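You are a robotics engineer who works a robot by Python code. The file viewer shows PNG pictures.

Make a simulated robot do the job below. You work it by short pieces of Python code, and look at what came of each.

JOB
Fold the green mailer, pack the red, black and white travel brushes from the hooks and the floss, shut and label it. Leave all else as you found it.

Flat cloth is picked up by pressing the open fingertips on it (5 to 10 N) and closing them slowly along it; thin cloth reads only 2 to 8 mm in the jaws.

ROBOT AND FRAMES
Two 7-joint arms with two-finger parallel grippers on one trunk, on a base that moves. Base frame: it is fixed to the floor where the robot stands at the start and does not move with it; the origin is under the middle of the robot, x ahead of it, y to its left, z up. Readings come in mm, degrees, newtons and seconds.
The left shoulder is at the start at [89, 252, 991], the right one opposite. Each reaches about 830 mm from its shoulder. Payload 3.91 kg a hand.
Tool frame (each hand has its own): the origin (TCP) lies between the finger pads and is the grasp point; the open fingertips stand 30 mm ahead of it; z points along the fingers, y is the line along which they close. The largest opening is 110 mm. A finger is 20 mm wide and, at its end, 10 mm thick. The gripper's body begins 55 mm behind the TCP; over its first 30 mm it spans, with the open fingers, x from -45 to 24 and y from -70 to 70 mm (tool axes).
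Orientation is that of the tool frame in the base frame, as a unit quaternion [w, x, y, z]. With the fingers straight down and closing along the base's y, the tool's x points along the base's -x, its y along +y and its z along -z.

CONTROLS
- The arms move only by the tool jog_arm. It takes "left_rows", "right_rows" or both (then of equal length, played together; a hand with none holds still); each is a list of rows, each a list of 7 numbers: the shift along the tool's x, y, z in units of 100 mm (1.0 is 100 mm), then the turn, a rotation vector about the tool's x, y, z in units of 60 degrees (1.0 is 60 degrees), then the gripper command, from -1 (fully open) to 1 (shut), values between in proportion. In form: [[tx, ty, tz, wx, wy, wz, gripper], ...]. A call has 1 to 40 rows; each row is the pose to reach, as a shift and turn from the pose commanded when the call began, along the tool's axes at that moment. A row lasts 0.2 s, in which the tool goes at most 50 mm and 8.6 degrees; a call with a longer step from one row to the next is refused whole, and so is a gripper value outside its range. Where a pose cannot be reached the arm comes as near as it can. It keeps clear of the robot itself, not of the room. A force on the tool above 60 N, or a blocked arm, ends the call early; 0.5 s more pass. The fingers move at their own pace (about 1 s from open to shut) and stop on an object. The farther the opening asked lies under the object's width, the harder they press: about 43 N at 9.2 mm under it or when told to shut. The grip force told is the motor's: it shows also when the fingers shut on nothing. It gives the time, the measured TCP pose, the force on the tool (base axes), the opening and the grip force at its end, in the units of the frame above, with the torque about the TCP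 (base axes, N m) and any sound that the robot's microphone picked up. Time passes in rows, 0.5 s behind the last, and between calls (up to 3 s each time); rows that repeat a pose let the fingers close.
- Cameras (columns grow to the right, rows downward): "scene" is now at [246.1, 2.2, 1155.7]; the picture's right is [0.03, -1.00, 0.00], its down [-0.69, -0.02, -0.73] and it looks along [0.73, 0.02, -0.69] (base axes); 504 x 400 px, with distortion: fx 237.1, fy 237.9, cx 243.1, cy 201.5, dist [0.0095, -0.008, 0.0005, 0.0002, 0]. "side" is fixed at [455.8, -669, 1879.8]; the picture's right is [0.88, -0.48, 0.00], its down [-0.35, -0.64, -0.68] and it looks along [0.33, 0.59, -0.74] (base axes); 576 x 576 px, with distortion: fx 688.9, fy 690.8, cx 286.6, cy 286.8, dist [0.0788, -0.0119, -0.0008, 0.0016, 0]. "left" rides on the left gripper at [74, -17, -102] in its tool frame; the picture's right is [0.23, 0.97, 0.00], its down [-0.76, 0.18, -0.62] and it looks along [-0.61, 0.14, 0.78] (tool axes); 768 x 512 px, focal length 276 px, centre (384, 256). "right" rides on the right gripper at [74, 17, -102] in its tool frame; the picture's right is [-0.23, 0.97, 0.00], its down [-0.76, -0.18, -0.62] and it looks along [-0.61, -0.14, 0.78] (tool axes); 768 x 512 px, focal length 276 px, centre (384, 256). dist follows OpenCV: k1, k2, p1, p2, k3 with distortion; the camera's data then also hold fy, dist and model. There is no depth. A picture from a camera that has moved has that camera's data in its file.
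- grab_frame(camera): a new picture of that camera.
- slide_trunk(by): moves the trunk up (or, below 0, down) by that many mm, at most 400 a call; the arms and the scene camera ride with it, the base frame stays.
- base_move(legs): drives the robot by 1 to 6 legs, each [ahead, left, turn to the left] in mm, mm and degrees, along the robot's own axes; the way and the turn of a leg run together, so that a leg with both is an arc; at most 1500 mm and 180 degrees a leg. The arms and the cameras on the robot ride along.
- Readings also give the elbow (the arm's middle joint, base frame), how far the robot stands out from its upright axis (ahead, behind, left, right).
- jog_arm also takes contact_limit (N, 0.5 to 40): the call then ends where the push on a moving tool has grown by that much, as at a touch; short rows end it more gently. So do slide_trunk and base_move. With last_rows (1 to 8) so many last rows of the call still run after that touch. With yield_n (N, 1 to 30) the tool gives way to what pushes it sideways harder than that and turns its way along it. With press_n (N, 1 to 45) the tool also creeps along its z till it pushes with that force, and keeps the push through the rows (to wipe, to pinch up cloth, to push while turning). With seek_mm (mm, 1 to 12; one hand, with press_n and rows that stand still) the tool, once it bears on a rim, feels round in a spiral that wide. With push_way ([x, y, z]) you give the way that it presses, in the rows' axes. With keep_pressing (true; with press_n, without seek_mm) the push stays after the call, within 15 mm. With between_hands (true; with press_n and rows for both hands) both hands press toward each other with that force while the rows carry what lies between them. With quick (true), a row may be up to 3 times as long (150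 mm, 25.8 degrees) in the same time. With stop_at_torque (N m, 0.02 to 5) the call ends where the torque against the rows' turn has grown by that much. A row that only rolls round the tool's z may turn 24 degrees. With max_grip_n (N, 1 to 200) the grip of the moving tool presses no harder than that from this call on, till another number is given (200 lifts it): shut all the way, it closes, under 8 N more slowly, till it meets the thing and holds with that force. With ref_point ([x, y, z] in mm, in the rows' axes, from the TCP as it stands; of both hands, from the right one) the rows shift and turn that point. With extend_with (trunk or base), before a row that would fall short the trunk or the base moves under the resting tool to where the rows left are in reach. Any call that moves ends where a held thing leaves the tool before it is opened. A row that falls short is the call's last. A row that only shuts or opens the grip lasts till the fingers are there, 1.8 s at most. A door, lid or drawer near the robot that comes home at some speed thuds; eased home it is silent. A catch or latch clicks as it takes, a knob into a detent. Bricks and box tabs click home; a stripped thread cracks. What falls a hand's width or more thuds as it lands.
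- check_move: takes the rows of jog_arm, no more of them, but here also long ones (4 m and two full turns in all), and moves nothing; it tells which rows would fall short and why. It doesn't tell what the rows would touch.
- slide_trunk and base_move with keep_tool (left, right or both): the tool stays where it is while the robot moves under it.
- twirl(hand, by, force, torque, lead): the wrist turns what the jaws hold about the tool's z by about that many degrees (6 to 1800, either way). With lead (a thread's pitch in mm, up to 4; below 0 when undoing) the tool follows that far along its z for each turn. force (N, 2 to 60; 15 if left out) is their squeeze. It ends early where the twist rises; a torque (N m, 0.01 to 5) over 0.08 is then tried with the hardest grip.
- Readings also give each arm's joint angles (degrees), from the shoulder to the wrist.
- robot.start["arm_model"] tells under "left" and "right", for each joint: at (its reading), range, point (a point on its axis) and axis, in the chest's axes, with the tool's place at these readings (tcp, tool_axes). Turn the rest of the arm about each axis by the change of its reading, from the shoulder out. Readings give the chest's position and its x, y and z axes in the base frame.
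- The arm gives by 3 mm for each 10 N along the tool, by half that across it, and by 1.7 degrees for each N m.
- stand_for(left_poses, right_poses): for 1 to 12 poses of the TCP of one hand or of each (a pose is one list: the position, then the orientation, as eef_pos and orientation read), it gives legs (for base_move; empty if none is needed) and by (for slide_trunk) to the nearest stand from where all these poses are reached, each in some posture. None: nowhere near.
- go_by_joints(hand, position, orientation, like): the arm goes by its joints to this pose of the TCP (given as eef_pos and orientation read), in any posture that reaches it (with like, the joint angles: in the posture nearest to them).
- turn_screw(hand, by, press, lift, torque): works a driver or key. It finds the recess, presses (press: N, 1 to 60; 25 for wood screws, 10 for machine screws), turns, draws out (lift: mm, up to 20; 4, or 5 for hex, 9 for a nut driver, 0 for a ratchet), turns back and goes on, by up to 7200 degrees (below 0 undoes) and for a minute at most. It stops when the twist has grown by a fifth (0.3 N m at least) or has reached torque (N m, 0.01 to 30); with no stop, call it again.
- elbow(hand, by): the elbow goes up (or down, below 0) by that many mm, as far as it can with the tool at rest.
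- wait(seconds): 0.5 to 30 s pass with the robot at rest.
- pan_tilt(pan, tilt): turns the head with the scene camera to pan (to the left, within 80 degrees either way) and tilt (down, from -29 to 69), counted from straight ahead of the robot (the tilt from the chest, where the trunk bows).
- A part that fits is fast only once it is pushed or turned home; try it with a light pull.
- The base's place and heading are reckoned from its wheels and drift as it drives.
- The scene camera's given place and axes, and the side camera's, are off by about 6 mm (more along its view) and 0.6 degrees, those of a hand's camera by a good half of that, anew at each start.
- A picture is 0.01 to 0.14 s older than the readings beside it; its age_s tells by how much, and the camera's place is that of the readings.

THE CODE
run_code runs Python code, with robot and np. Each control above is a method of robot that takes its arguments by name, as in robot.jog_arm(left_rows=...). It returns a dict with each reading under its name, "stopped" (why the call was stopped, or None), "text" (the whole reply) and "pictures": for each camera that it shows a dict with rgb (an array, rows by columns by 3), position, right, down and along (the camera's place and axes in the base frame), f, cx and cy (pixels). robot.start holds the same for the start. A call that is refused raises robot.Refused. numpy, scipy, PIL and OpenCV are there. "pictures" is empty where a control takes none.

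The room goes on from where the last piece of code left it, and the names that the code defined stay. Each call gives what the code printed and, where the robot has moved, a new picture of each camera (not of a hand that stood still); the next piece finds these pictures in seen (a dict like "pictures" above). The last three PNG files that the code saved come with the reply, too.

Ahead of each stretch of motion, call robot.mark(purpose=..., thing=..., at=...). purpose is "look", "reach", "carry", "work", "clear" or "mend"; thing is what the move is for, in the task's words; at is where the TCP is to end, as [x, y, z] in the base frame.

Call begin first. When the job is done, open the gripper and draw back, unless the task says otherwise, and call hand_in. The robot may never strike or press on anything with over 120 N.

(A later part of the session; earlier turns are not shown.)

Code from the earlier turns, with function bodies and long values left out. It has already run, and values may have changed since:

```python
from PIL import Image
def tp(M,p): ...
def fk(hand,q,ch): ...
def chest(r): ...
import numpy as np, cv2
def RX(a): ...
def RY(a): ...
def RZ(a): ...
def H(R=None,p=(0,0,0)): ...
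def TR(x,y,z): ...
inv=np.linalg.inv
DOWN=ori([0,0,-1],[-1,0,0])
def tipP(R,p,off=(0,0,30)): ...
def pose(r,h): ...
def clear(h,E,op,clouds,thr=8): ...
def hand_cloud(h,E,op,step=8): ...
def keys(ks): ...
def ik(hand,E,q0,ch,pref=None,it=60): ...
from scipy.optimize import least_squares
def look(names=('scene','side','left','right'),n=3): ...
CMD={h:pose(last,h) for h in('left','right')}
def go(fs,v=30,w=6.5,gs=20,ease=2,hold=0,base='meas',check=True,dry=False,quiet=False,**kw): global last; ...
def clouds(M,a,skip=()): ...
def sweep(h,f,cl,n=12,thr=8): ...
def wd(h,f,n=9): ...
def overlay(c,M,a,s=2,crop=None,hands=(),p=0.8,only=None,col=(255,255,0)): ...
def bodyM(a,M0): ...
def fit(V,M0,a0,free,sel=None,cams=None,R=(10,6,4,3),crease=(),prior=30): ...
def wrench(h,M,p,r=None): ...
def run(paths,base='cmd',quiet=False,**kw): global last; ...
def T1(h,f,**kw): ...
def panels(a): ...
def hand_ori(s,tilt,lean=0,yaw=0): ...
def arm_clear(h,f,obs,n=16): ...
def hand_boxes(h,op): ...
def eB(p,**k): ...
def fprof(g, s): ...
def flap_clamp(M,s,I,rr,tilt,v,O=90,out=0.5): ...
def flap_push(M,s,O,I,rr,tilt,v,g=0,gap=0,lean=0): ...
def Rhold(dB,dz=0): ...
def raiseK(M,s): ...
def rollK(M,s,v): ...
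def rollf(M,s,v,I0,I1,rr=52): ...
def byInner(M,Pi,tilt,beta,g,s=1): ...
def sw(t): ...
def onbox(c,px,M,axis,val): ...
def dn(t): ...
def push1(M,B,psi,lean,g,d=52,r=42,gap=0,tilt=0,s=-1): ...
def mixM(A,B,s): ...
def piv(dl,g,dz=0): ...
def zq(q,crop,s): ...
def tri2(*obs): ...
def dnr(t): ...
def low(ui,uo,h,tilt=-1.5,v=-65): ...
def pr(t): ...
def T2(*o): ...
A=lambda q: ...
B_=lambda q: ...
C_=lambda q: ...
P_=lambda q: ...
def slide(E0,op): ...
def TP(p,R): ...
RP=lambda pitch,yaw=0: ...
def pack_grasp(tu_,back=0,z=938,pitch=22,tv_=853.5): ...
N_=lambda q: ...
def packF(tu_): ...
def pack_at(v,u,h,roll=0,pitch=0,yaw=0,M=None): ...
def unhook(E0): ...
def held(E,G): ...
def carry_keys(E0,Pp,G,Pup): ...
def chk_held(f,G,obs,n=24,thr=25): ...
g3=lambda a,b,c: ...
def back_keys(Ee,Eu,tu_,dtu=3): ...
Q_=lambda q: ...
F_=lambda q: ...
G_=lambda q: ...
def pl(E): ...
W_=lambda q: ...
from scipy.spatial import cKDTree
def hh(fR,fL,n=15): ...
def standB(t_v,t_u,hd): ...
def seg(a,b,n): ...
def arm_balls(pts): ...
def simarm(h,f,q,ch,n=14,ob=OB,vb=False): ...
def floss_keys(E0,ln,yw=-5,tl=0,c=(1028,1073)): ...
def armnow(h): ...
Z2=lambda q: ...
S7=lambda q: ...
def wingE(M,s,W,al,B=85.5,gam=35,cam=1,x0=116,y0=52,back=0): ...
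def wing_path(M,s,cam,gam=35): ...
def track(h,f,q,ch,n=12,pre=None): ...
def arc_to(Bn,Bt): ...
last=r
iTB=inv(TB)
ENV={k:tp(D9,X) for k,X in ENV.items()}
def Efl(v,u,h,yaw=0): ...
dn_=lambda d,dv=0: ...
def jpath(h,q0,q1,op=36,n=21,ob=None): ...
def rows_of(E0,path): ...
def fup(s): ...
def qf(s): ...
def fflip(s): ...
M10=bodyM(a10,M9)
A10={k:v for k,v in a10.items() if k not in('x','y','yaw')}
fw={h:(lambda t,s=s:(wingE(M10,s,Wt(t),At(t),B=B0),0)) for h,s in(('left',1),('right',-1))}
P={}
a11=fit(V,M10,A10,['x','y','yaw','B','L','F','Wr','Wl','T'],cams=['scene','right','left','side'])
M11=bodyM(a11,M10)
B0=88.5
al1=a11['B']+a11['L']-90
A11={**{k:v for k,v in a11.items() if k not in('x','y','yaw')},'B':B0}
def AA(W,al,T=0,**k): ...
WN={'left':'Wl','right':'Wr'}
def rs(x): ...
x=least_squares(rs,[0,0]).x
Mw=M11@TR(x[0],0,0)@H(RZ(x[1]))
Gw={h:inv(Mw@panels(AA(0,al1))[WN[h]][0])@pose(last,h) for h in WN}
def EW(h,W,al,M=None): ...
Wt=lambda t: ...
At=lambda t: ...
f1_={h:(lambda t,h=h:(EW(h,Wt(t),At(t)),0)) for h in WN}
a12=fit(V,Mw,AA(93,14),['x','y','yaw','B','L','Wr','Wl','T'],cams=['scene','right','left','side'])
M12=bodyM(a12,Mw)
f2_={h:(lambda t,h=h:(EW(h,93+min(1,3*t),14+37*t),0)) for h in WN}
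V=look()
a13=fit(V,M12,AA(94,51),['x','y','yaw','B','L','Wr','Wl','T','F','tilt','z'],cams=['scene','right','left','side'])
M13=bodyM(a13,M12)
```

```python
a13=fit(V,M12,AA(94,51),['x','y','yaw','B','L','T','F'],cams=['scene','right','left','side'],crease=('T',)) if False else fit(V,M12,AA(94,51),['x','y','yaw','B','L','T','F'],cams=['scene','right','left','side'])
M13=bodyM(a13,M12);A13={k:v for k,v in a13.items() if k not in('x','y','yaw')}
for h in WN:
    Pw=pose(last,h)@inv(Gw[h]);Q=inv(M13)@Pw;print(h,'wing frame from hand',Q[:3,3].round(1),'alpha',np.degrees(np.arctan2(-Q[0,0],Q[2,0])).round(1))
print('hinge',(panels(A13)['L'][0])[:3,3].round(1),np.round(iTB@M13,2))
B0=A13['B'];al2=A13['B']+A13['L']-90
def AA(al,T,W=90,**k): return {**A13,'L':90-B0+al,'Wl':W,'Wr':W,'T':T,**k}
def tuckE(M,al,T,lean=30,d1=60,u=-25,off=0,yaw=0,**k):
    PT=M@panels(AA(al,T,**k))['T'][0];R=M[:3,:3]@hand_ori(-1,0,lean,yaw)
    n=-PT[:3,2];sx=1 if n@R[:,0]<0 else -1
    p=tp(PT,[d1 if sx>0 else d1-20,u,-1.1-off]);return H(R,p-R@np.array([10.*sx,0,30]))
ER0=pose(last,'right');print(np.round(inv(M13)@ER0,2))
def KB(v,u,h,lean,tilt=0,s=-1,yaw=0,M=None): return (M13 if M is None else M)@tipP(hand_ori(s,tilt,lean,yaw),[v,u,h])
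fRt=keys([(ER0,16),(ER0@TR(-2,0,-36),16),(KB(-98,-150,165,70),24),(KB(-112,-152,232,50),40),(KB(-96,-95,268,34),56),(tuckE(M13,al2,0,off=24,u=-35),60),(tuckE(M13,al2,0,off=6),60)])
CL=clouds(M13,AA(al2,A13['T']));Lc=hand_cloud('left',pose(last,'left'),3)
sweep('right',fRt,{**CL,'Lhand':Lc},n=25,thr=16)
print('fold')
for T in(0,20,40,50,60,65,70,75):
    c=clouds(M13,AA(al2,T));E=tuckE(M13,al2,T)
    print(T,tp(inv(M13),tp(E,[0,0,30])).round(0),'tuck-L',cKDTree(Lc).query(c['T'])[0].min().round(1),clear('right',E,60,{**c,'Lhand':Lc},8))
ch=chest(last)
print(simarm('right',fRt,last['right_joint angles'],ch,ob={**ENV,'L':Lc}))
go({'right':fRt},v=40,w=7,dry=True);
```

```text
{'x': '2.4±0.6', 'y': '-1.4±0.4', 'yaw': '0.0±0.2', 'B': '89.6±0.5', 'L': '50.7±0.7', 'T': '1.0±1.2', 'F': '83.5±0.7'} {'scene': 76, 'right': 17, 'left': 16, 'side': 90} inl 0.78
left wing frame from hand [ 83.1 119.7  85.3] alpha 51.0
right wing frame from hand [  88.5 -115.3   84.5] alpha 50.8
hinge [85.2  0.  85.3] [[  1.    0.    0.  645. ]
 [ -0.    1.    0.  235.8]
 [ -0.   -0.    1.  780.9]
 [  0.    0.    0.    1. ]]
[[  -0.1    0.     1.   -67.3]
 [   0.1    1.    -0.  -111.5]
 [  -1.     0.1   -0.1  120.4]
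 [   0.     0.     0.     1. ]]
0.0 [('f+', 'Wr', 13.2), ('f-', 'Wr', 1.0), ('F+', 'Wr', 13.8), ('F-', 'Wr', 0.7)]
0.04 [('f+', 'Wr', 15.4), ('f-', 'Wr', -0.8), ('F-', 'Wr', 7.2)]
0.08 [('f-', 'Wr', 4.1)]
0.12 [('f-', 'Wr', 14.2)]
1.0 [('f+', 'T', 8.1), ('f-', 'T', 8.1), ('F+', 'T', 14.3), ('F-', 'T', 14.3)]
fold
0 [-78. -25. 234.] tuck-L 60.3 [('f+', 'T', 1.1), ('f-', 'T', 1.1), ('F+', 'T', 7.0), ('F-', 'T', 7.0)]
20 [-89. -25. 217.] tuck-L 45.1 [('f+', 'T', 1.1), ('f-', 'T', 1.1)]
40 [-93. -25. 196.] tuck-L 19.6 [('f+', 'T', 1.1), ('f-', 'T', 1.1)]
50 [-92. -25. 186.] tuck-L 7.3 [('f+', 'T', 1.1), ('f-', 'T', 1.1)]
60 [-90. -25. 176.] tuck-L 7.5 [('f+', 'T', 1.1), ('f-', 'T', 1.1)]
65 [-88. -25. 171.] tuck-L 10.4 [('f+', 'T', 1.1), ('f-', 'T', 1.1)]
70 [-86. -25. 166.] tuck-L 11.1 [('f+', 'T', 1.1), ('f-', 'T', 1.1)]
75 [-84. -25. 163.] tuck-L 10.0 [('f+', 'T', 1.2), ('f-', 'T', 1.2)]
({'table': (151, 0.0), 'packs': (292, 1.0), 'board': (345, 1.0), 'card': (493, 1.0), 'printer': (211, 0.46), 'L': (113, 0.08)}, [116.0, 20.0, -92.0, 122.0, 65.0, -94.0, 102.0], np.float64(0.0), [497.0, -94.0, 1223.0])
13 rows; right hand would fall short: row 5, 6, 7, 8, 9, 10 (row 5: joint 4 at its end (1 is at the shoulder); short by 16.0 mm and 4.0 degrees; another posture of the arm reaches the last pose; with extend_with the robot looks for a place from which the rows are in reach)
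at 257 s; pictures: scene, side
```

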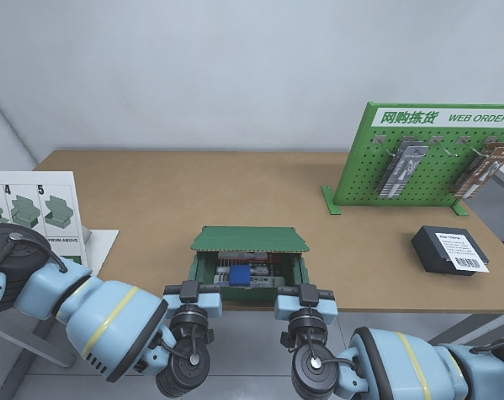

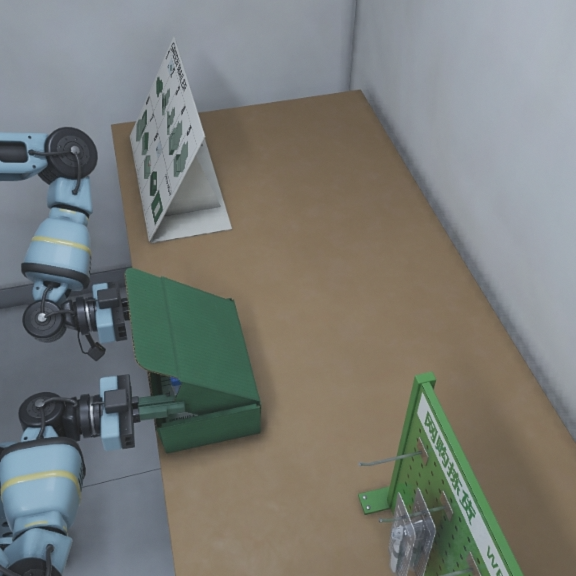

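```python
print(hand_boxes('left',3))
M13b=M13@TR(85,0,0)@TR(.6,1.5,0)@H(RZ(.9))@TR(-85,0,0)
ims=[overlay(V['scene'],M,AA(al2,1,W=94),s=5,crop=(160,210,340,320)) for M in(M13,M13b)]
Image.fromarray(np.vstack(ims)).save('a.png')
Image.fromarray(np.hstack([overlay(V['side'],M,AA(al2,1,W=94),s=4,crop=(110,250,280,470)) for M in(M13,M13b)])).save('b.png')
SH={h:fk(h,last[h+'_joint angles'],ch)[1][1] for h in('left','right')}
CL=clouds(M13b,AA(al2,1));obs={k:CL[k] for k in('T','L','Wr','Or','F')}
def mk(k1,k2,k3): return keys([(ER0,16),(ER0@TR(-2,0,-34),16),(KB(*k1,M=M13b),20),(KB(*k2,M=M13b),30),(KB(*k3,M=M13b),50),(tuckE(M13b,al2,0,off=22,u=-40),60),(tuckE(M13b,al2,0,off=6),60)])
for ks in [((-84,-146,142,64,-5),(-80,-156,195,42,-10),(-80,-125,262,30,-8)),((-84,-150,138,60,-5),(-70,-165,190,36,-8),(-72,-130,262,28,-8))]:
    f=mk(*ks);print(wd('right',f,13));sweep('right',lambda s:f(.12+s*.8),obs,n=25,thr=18)
    go({'right':f},v=40,w=7,dry=True)
```

```text
{'f+': ((-10, 10), (1.5, 11.5), (13, 30)), 'f-': ((-10, 10), (-11.5, -1.5), (13, 30)), 'F+': ((-10, 10), (1.5, 15.5), (-38, 13)), 'F-': ((-10, 10), (-15.5, -1.5), (-38, 13)), 'c+': ((-12, 12), (1.5, 16.5), (-55, -38)), 'c-': ((-12, 12), (-16.5, -1.5), (-55, -38)), 'body': ((-23, 23), (-60, 60), (-98, -55)), 'conn': ((-45, -23), (-18, 18), (-100, -56)), 'fl': ((-36, 36), (-36, 36), (-150, -98)), 'cam': ((64, 100), (-36, -2), (-130, -94)), 'br': ((30, 70), (-25, -5), (-132, -112)), 'wr': ((-40, 40), (-40, 40), (-215, -150))}
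[377. 358. 332. 294. 275. 274. 285. 300. 318. 329. 345. 360. 362.]
0.0 [('f-', 'Wr', 12.9)]
0.42 [('F+', 'T', 17.4)]
0.46 [('f+', 'T', 17.9), ('F+', 'T', 11.1)]
0.5 [('f+', 'T', 13.4), ('F+', 'T', 8.2)]
0.54 [('f+', 'T', 9.3), ('F+', 'T', 6.4)]
0.58 [('f+', 'T', 5.0), ('F+', 'T', 6.0)]
0.62 [('f+', 'T', 8.7), ('F+', 'T', 15.5)]
0.67 [('f+', 'T', 15.7)]
15 rows; every row is in reach
[377. 357. 331. 294. 276. 282. 299. 312. 327. 338. 348. 359. 362.]
0.0 [('f-', 'Wr', 13.6)]
0.38 [('body', 'T', 11.2)]
0.42 [('body', 'T', 11.4)]
0.46 [('body', 'T', 17.6)]
0.5 [('F+', 'T', 17.1)]
0.54 [('F+', 'T', 14.1)]
0.58 [('f+', 'T', 14.1), ('F+', 'T', 11.3)]
0.62 [('f+', 'T', 13.0), ('F+', 'T', 17.6)]
15 rows; every row is in reach
at 257 s; pictures: scene, side, a.png, b.png
```

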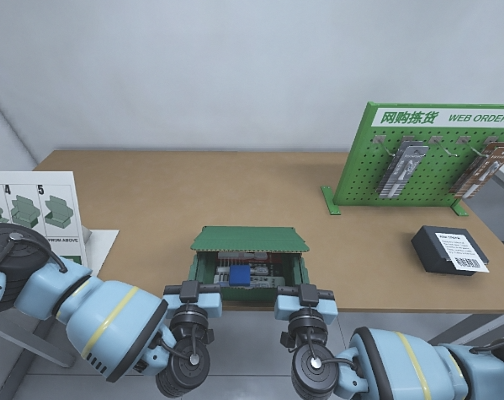

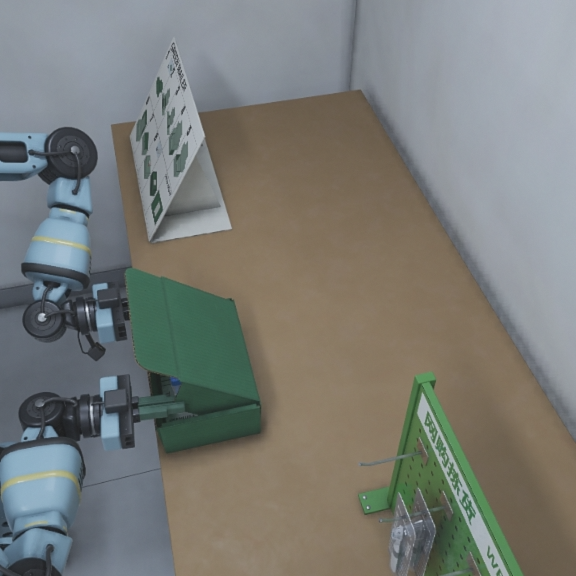

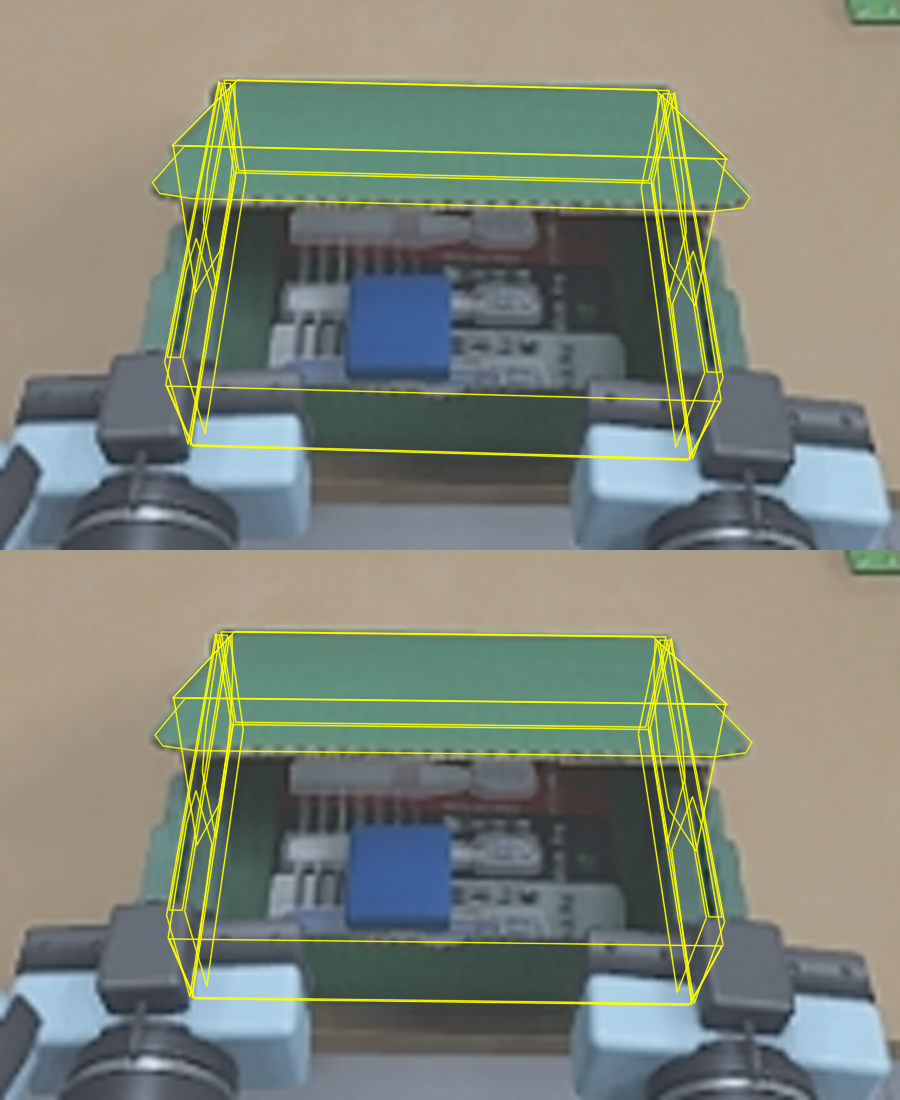

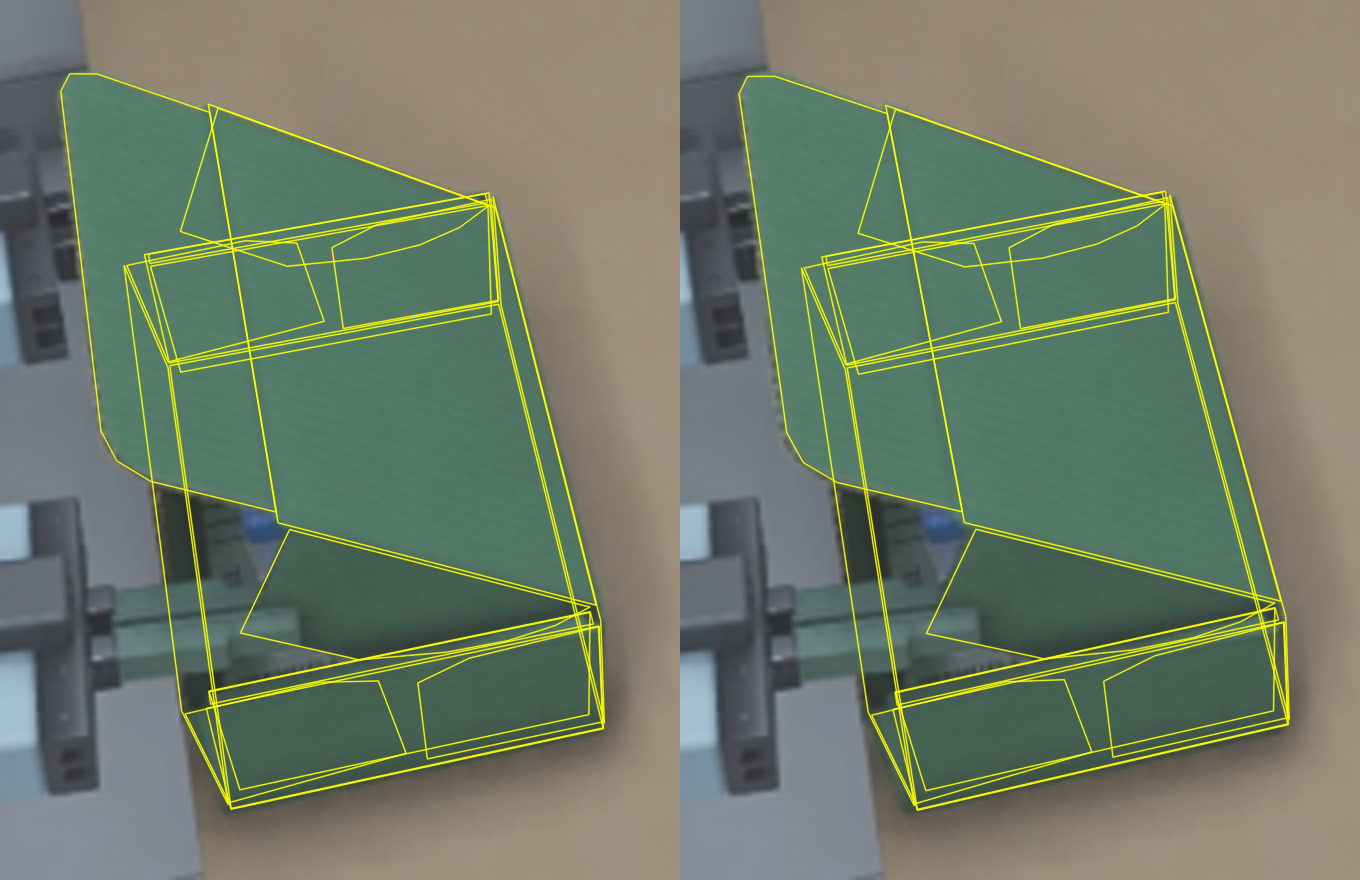

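```python
f=keys([(ER0,16),(ER0@TR(-2,0,-34),16),(KB(-86,-152,138,60,-4,M=M13b),20),(KB(-77,-172,190,38,-6,M=M13b),28),(KB(-76,-140,268,28,-8,M=M13b),46),(tuckE(M13b,al2,0,off=26,u=-45),60),(tuckE(M13b,al2,0,off=9),60)])
print(wd('right',f,13));sweep('right',lambda s:f(.12+s*.8),obs,n=31,thr=16)
CMD['right']=ER0
p=[(ER0,16)]*2+T1('right',f,v=30,w=6)
robot.mark(purpose='reach',thing='mailer tuck flap',at=f(1)[0][:3,3].tolist())
r=run({'right':p})
V=look()
a14=fit(V,M13b,AA(al2,1),['x','y','yaw','B','L','T','F','Wr'],cams=['scene','right','left','side'])
M14=bodyM(a14,M13b)
Image.fromarray(overlay(V['right'],M14,a14,s=1.5,hands=('right',))).save('b.png')
Image.fromarray(overlay(V['side'],M14,a14,s=4,crop=(60,240,300,480))).save('c.png')
print(last['left_wrist_force'],last['left_torque'])
```

```text
[377. 357. 328. 288. 270. 273. 287. 305. 323. 335. 348. 360. 363.]
0.0 [('f-', 'Wr', 14.6)]
right 21 rows; off target (tool) [0.6 0.6 1.8] [ 0.1 -0.2  0. ] q [ 109.   20.  -85.  122.   61. -100.   98.]
   time: 262.6
   right_eef_pos: [601.6, 68.9, 1046.3]
   right_orientation: [0.259, 0.111, 0.959, -0.031]
   right_wrist_force: [0.2, 0.4, -0.2]
   right_torque: [0.0, 0.0, 0.03]
   right_finger_gap: 60.2
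   right_finger_force: 0.1
{'x': '-1.9±0.7', 'y': '-0.6±0.3', 'yaw': '-1.5±0.2', 'B': '87.2±0.6', 'L': '53.7±0.8', 'T': '1.7±0.9', 'F': '85.4±0.5', 'Wr': '91.4±0.8'} {'scene': 49, 'right': 89, 'left': 17, 'side': 80} inl 0.84
[0.1, -2.0, 1.6] [0.08, -0.07, -0.06]
at 263 s; pictures: scene, right, side, b.png, c.png
```

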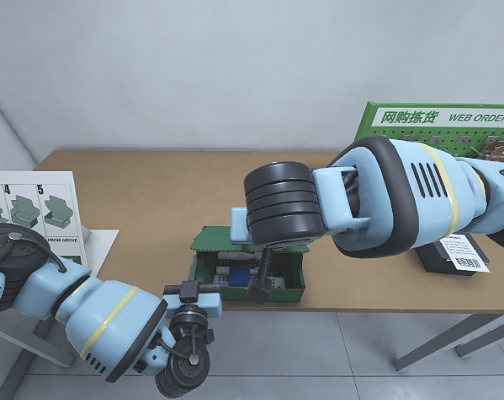

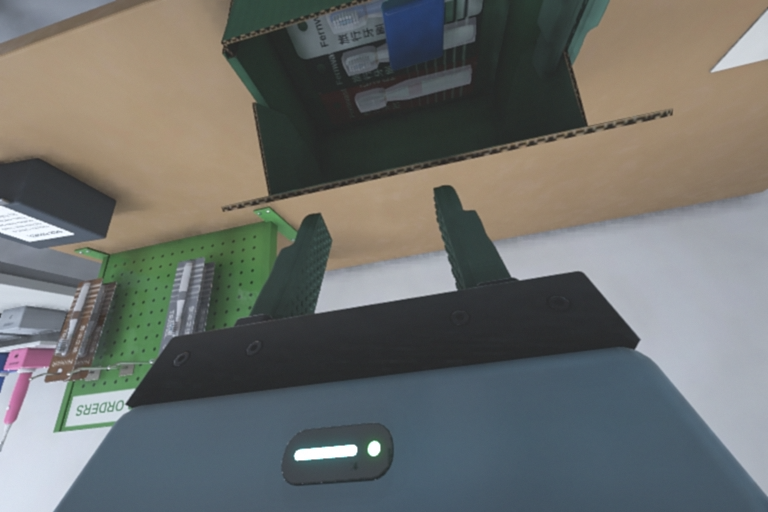

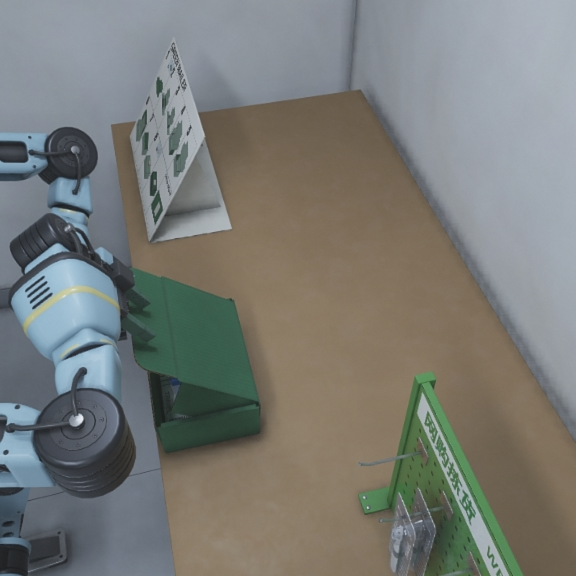

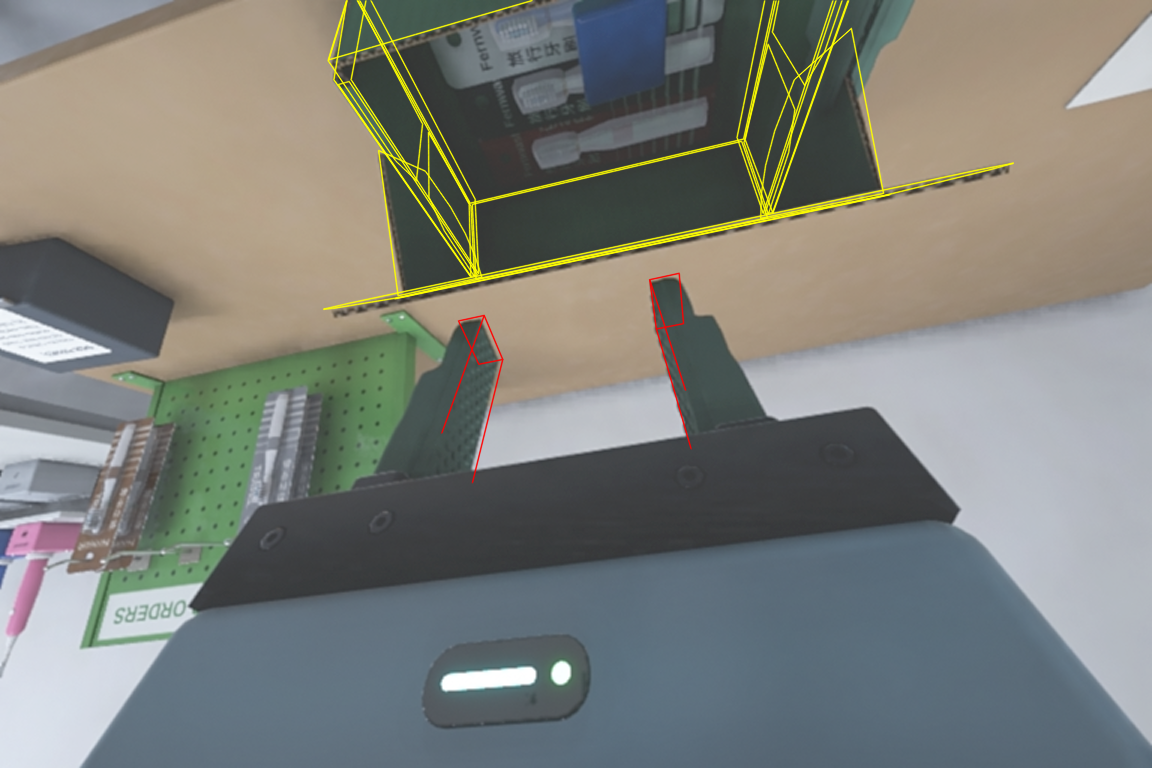

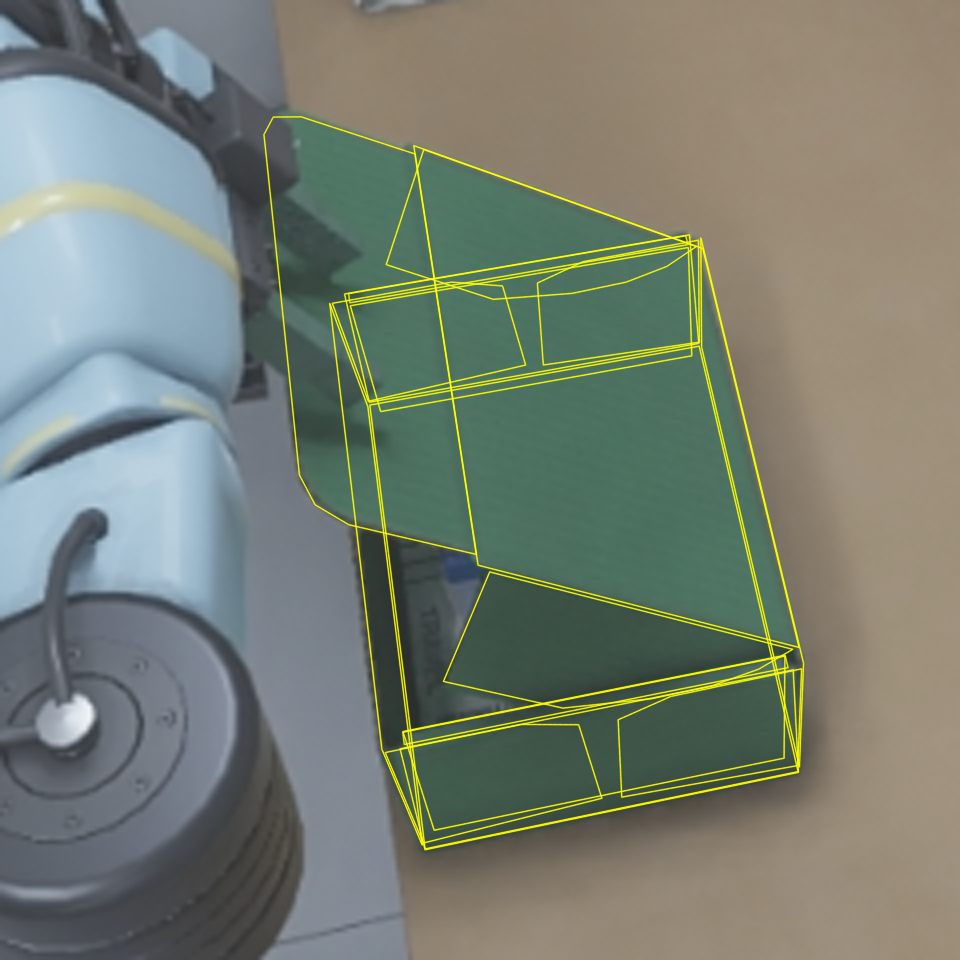

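```python
A13={k:v for k,v in a14.items() if k not in('x','y','yaw')};B0=A13['B'];al3=A13['B']+A13['L']-90
ft=lambda s:(tuckE(M14,al3,-6+74*s),60)
print(np.round((inv(CMD['right'])@ft(0)[0])[:3,3],1))
robot.mark(purpose='work',thing='mailer tuck flap',at=ft(1)[0][:3,3].tolist())
r=run({'right':[ft(s) for s in np.linspace(0,1,16)]+[ft(1)]*2},contact_limit=8)
V=look()
a15=fit(V,M14,AA(al3,68),['x','y','yaw','B','L','T','F'],cams=['scene','right','left','side'])
M15=bodyM(a15,M14)
Image.fromarray(overlay(V['right'],M15,a15,s=1.5,hands=('right',))).save('b.png')
Image.fromarray(overlay(V['side'],M15,a15,s=4,crop=(60,240,300,480))).save('c.png')
Image.fromarray(overlay(V['left'],M15,a15,s=1.2)).save('a.png')
print(wrench('right',M15,panels(a15)['T'][0][:3,3]),last['left_wrist_force'],last['left_torque'])
```

```text
[4.  1.7 2.8]
right 18 rows; off target (tool) [ 1.1 -0.3 -2.2] [-0.3 -0.4 -0.3] q [102.  20. -93. 123.  51. -97. 103.]
   time: 266.4
   right_eef_pos: [585.2, 73.9, 973.9]
   right_orientation: [0.26, 0.12, 0.958, -0.032]
   right_wrist_force: [-0.4, 1.1, 3.8]
   right_mean force: [-0.59, 1.43, 3.99]
   right_torque: [0.05, -0.05, 0.04]
   right_finger_gap: 60.2
   right_finger_force: 0.1
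{'x': '0.7±0.7', 'y': '2.0±0.3', 'yaw': '0.4±0.2', 'B': '88.4±0.6', 'L': '52.8±0.8', 'T': '64.3±1.0', 'F': '84.0±0.4'} {'scene': 15, 'right': 81, 'left': 17, 'side': 74} inl 0.89
([-0.93, 1.24, 3.99], [-0.051, 0.2, -0.059]) [-0.2, -0.6, -2.3] [0.01, -0.15, -0.03]
at 266 s; pictures: scene, right, side, b.png, c.png, a.png
```

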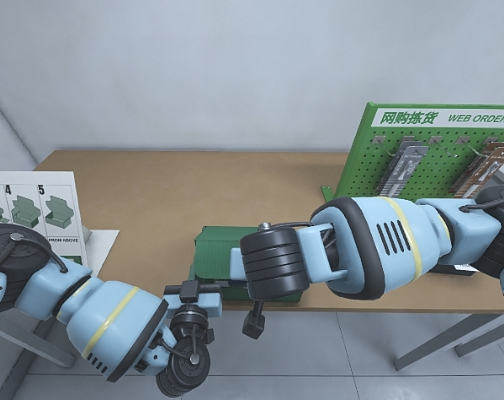

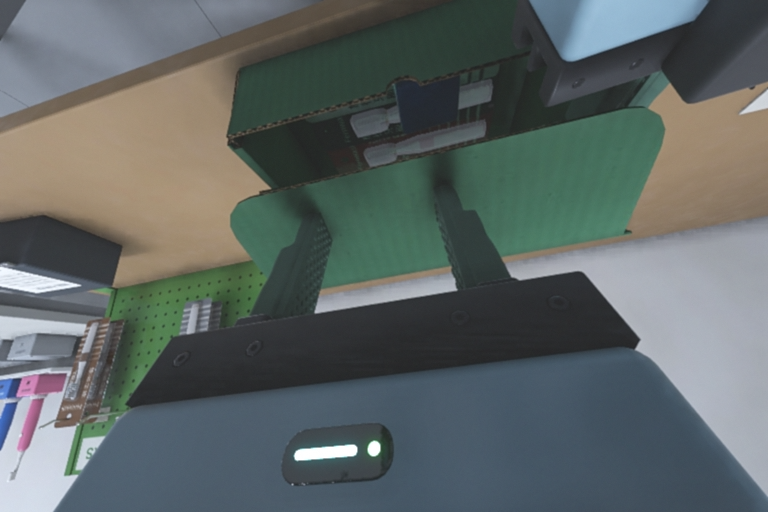

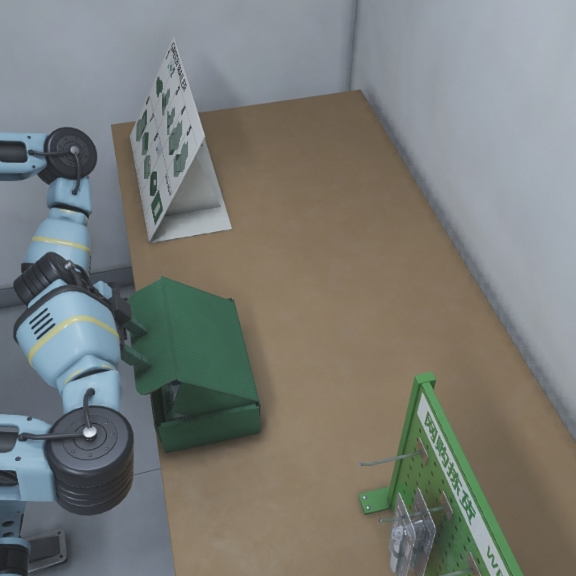

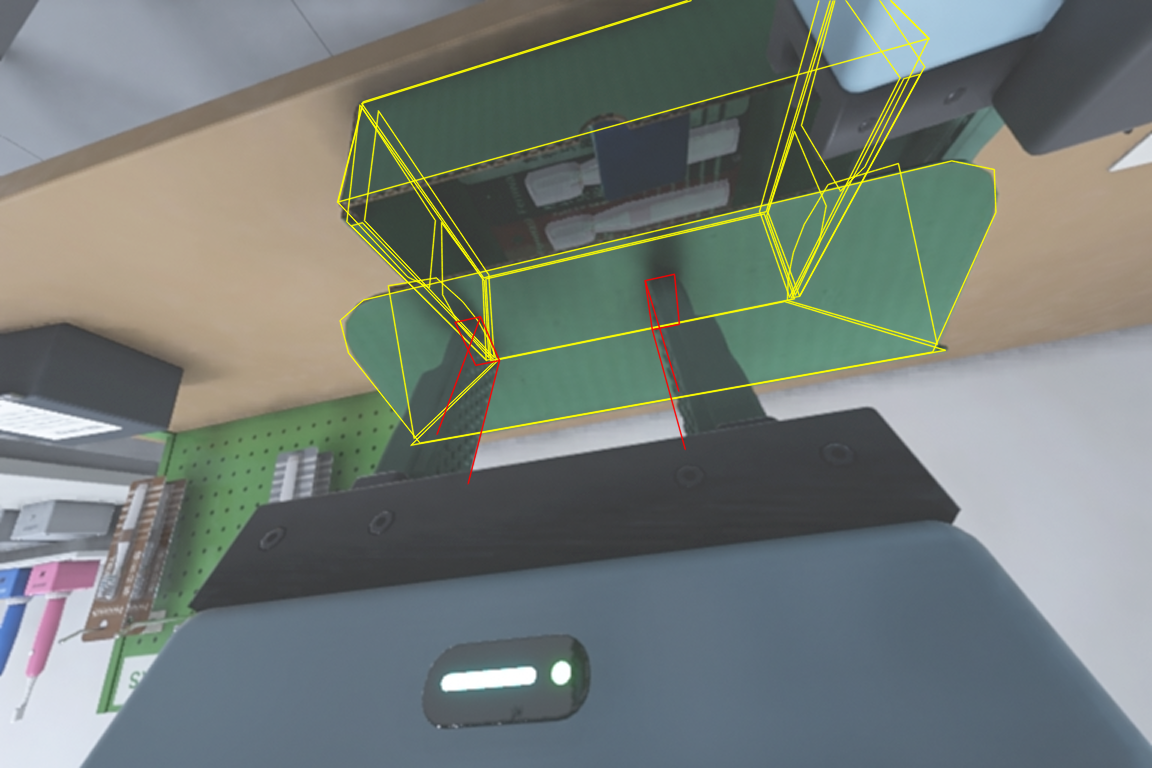

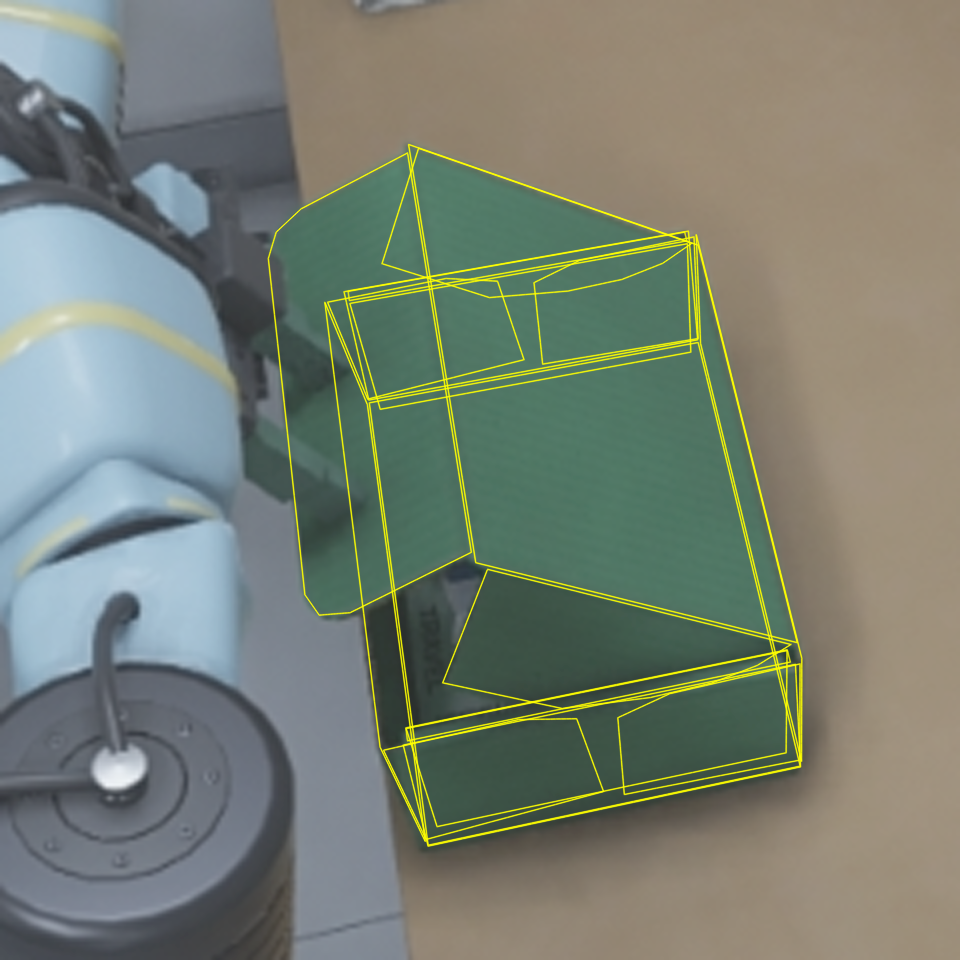

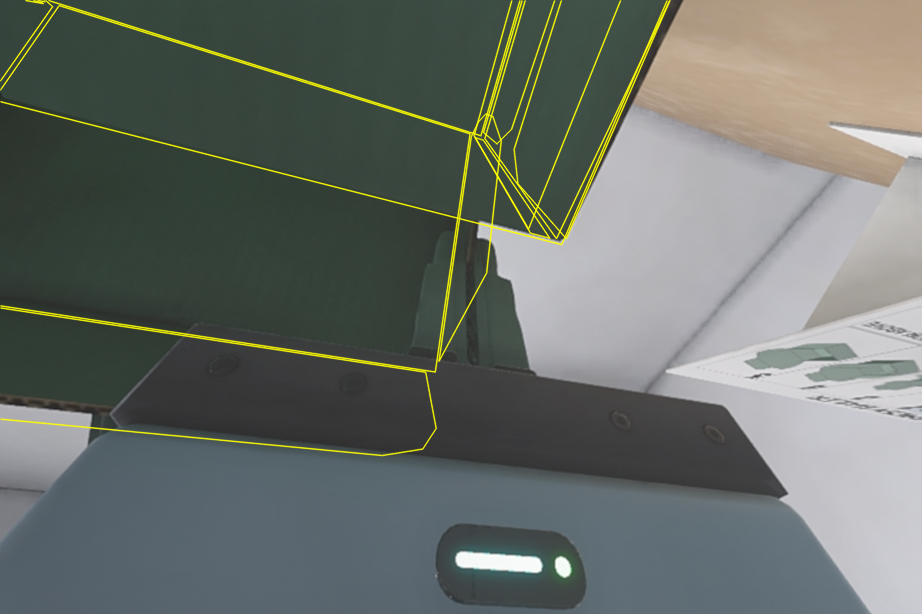

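```python
A13={k:v for k,v in a15.items() if k not in('x','y','yaw')};B0=A13['B'];al4=A13['B']+A13['L']-90
ch=chest(last);EL0=pose(last,'left');print(np.round(inv(M15)@EL0,2))
CL=clouds(M15,AA(al4,60));Rc=hand_cloud('right',pose(last,'right'),60)
def KL(v,u,h,lean,tilt=0,yaw=0): return KB(v,u,h,lean,tilt,1,yaw,M15)
for tilt,lean,yaw in[(25,-5,0),(25,-10,0),(30,-5,-30),(30,-8,-45),(35,-5,-60),(15,-5,0),(20,0,-30)]:
    R=RY(-lean)@RX(-tilt)@RZ(yaw)@DOWN;E=M15@tipP(R,[102,-15,52])
    q,e1,e2,pts=ik('left',E,[110,30,-90,56,120,-80,-20],ch)
    hc=hand_cloud('left',E,0)
    print(tilt,lean,yaw,q.round(),round(e1,1),'cam',tp(inv(M15)@E,[80,-17,-110]).round(),sorted(clear('left',E,0,{k:CL[k] for k in('L','B','Wl','Ol')},30),key=lambda x:x[2])[:7],round(cKDTree(Rc).query(hc)[0].min()))
```

```text
[[ -0.1  -0.1   1.  -68.2]
 [ -0.1   1.    0.  112.2]
 [ -1.   -0.1  -0.1 120.7]
 [  0.    0.    0.    1. ]]
25 -5 0 [ 97.  -7. -99.  20. 118. -69.  20.] 0.0 cam [ 34.  29. 193.] [('f+', 'B', 5.3), ('f-', 'B', 5.6), ('F+', 'B', 6.2), ('F-', 'B', 6.5), ('F+', 'L', 7.8), ('F-', 'L', 7.8), ('body', 'L', 13.8)] 92
25 -10 0 [ 97.  -7. -98.  19. 120. -74.  21.] 17.6 cam [ 46.  29. 198.] [('f+', 'B', 5.1), ('f-', 'B', 5.7), ('F+', 'B', 7.1), ('F-', 'B', 7.9), ('F+', 'L', 10.6), ('F-', 'L', 10.6), ('f-', 'L', 14.9)] 104
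30 -5 -30 [ 95.  -3. -94.  25. 118. -67. -11.] 0.0 cam [ 34.  77. 167.] [('F-', 'B', 1.2), ('f-', 'B', 2.1), ('F-', 'L', 2.4), ('cam', 'L', 4.0), ('f+', 'B', 6.8), ('F+', 'B', 7.7), ('F+', 'L', 9.5)] 99
30 -8 -45 [ 95.  -7. -92.  17. 118. -72. -29.] 6.4 cam [ 48.  94. 160.] [('F-', 'B', 0.7), ('f-', 'B', 1.5), ('F-', 'L', 2.6), ('cam', 'L', 7.2), ('f+', 'B', 8.2), ('F+', 'B', 9.8), ('F+', 'L', 12.4)] 123
35 -5 -60 [ 93.  -1. -89.  27. 117. -66. -43.] 0.0 cam [ 54. 115. 136.] [('cam', 'L', -4.9), ('cam', 'Wl', -3.7), ('F-', 'B', -0.5), ('f-', 'B', 1.9), ('F-', 'L', 2.0), ('f+', 'B', 10.3), ('body', 'L', 10.9)] 129
15 -5 0 [  96.  -19. -102.    2.  113.  -77.   17.] 9.3 cam [ 34.   5. 198.] [('f+', 'B', 5.4), ('f-', 'B', 5.6), ('F+', 'B', 6.3), ('F-', 'B', 6.6), ('F+', 'L', 7.8), ('F-', 'L', 7.8), ('f-', 'L', 15.3)] 91
20 0 -30 [  99.   -2. -101.   36.  109.  -63.    1.] 0.0 cam [ 24.  57. 175.] [('F-', 'B', -0.6), ('F-', 'L', 0.7), ('f-', 'B', 1.6), ('cam', 'L', 3.9), ('F+', 'B', 6.1), ('f+', 'B', 6.6), ('F+', 'L', 6.7)] 83
at 266 s; pictures: none, as the robot has not moved
```

```python
SH={h:fk(h,last[h+'_joint angles'],ch)[1][1] for h in('left','right')}
for tilt,lean,hh_,u0,op in[(20,0,62,20,70),(25,0,62,25,70),(20,-3,64,25,70),(15,0,62,25,80),(25,0,66,0,0),(30,0,66,0,0)]:
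  for v0 in(100,112):
    E=KL(v0,u0,hh_,lean,tilt)
    q,e1,e2,pts=ik('left',E,[110,30,-90,56,120,-80,-20],ch)
    hc=hand_cloud('left',E,op);c=sorted(clear('left',E,op,{k:CL[k] for k in('L','B','Wl','Ol')},30),key=lambda x:x[2])
    print(tilt,lean,hh_,u0,v0,q.round(),round(e1,1),c[:2],[x for x in c if x[0] in('cam','body','br')][:2],round(cKDTree(Rc).query(hc)[0].min()))
```

```text
20 0 62 20 100 [ 102.    6. -104.   45.  111.  -62.   32.] 0.0 [('f-', 'B', 2.6), ('F+', 'B', 2.6)] [('cam', 'L', 18.6), ('body', 'L', 22.0)] 82
20 0 62 20 112 [ 101.    2. -103.   38.  113.  -64.   28.] 0.0 [('f-', 'B', 14.6), ('F+', 'B', 14.6)] [('cam', 'L', 26.2), ('body', 'L', 29.5)] 93
25 0 62 25 100 [ 100.    9. -101.   47.  114.  -60.   29.] 0.0 [('f-', 'B', 2.6), ('F+', 'B', 2.6)] [('cam', 'L', 15.8), ('body', 'L', 16.1)] 86
25 0 62 25 112 [ 100.    6. -100.   40.  115.  -62.   25.] 0.0 [('f-', 'B', 14.6), ('F+', 'B', 14.6)] [('cam', 'L', 23.2), ('body', 'L', 23.5)] 97
20 -3 64 25 100 [ 101.    4. -103.   40.  114.  -66.   29.] 0.0 [('f+', 'B', 2.9), ('F+', 'B', 3.3)] [('body', 'L', 26.4), ('cam', 'L', 28.1)] 91
20 -3 64 25 112 [ 100.   -1. -102.   30.  115.  -69.   24.] 0.0 [('f+', 'B', 14.9), ('F+', 'B', 15.3)] [] 102
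15 0 62 25 100 [ 103.    3. -106.   44.  109.  -64.   35.] 0.0 [('f-', 'B', 2.6), ('F+', 'B', 2.6)] [('cam', 'L', 21.1), ('body', 'L', 27.6)] 81
15 0 62 25 112 [ 102.    0. -105.   36.  110.  -66.   30.] 0.0 [('f-', 'B', 14.6), ('F+', 'B', 14.6)] [('cam', 'L', 28.6)] 93
25 0 66 0 100 [ 100.    5. -101.   44.  114.  -60.   30.] 0.0 [('f-', 'B', 2.6), ('F+', 'B', 2.6)] [('cam', 'L', 18.7), ('body', 'L', 19.2)] 81
25 0 66 0 112 [ 100.    2. -100.   37.  115.  -62.   26.] 0.0 [('f-', 'B', 14.6), ('F+', 'B', 14.6)] [('cam', 'L', 26.3), ('body', 'L', 26.7)] 93
30 0 66 0 100 [ 99.   7. -99.  46. 117. -58.  27.] 0.0 [('f-', 'B', 2.6), ('F+', 'B', 2.6)] [('body', 'L', 12.9), ('cam', 'L', 15.0)] 82
30 0 66 0 112 [ 98.   4. -98.  38. 118. -60.  23.] 0.0 [('f-', 'B', 14.6), ('F+', 'B', 14.6)] [('body', 'L', 20.3), ('cam', 'L', 22.5)] 94
at 266 s; pictures: none, as the robot has not moved
```

```python
fLb=keys([(EL0,16),(EL0@TR(-1,0,-36),16),(KL(-84,165,128,66,3),22),(KL(-30,205,135,38,10),36),(KL(65,190,130,12,17),52),(KL(122,110,100,0,20),66),(KL(121,45,70,-1.5,20),70),(KL(116,15,60,-1.5,20),70)])
obs={**{k:CL[k] for k in('L','T','B','Wl','Ol','F','Sl')},**ENV,'R':Rc}
sweep('left',lambda s:fLb(.1+.9*s),obs,n=31,thr=22)
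print(wd('left',fLb,13))
ptsR=fk('right',last['right_joint angles'],ch)[1]
print(simarm('left',fLb,last['left_joint angles'],ch,ob={**ENV,'R':Rc,'box':np.vstack(list(CL.values()))},n=25))
CMD['left']=EL0
go({'left':fLb},v=36,w=7,dry=True);
```

```text
0.0 [('f+', 'Wl', 17.2), ('f-', 'Wl', 15.3)]
0.03 [('F-', 'T', 21.4), ('f-', 'Wl', 18.0)]
1.0 [('f-', 'L', 19.7), ('F+', 'L', 19.7), ('F-', 'L', 20.0), ('f+', 'B', 19.3), ('f-', 'B', 19.3), ('F+', 'B', 19.3), ('F-', 'B', 19.7)]
[383. 359. 299. 275. 307. 366. 440. 503. 553. 597. 619. 630. 636.]
({'table': (150, 0.0), 'packs': (372, 1.0), 'board': (337, 1.0), 'card': (119, 0.67), 'printer': (565, 1.0), 'R': (77, 0.0), 'box': (57, 1.0)}, [97.0, -2.0, -91.0, 28.0, 103.0, -70.0, 25.0], np.float64(0.0), [493.0, 452.0, 1115.0])
20 rows; every row is in reach
at 266 s; pictures: scene, side
```

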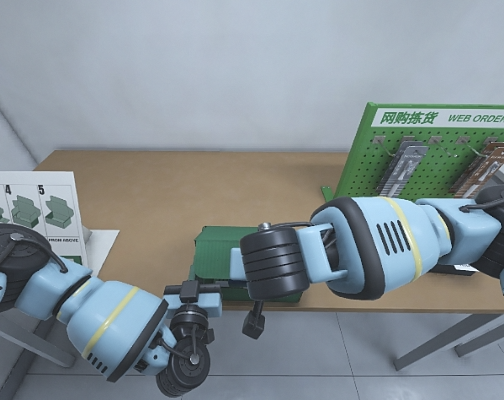

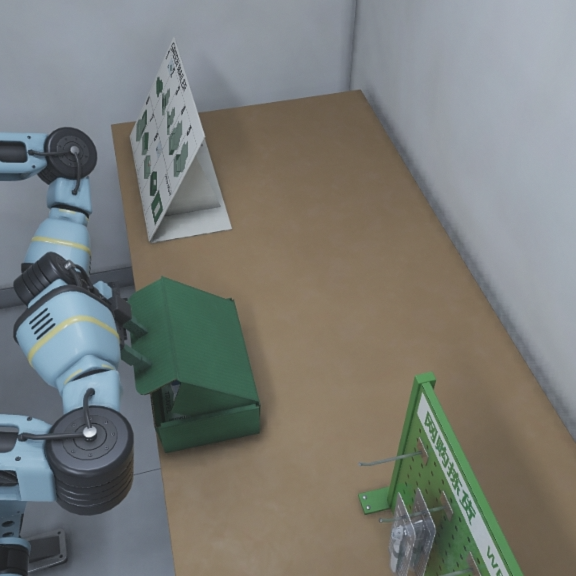

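```python
pLb=T1('left',fLb,v=32,w=6.5);k_=len(pLb)*11//20
fa_=lambda s:fLb(.52*s)
robot.mark(purpose='reach',thing='mailer back wall',at=fLb(1)[0][:3,3].tolist())
r=run({'left':[(EL0,16)]*2+T1('left',fa_,v=32,w=6.5)})
V=look()
a16=fit(V,M15,AA(al4+2,58),['x','y','yaw','B','L','T','F'],cams=['scene','right','left','side'])
M16=bodyM(a16,M15)
Image.fromarray(overlay(V['right'],M16,a16,s=1.5,hands=('right',))).save('b.png')
Image.fromarray(overlay(V['side'],M16,a16,s=4,crop=(60,240,300,480))).save('c.png')
Image.fromarray(overlay(V['left'],M16,a16,s=1.5)).save('a.png')
print(wrench('right',M16,panels(a16)['T'][0][:3,3]))
```

```text
left 17 rows; off target (tool) [-2.8  0.8  1.2] [ 0.1 -0.1 -0.3] q [ 118.   45. -113.  100.   86.  -48.   53.]
   time: 270.7
   left_eef_pos: [775.4, 268.2, 938.5]
   left_orientation: [0.14, 0.139, 0.969, -0.152]
   left_wrist_force: [-0.9, -0.1, -0.5]
   left_torque: [0.03, 0.0, 0.03]
   left_finger_gap: 47.7
   left_finger_force: 0.0
{'x': '5.3±0.9', 'y': '1.6±0.3', 'yaw': '1.7±0.2', 'B': '80.3±0.7', 'L': '66.9±0.8', 'T': '44.5±1.3', 'F': '78.0±0.7'} {'scene': 24, 'right': 77, 'left': 8, 'side': 66} inl 0.81
([-1.15, -0.36, 1.8], [0.002, 0.099, 0.015])
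at 271 s; pictures: scene, left, side, b.png, c.png, a.png
```

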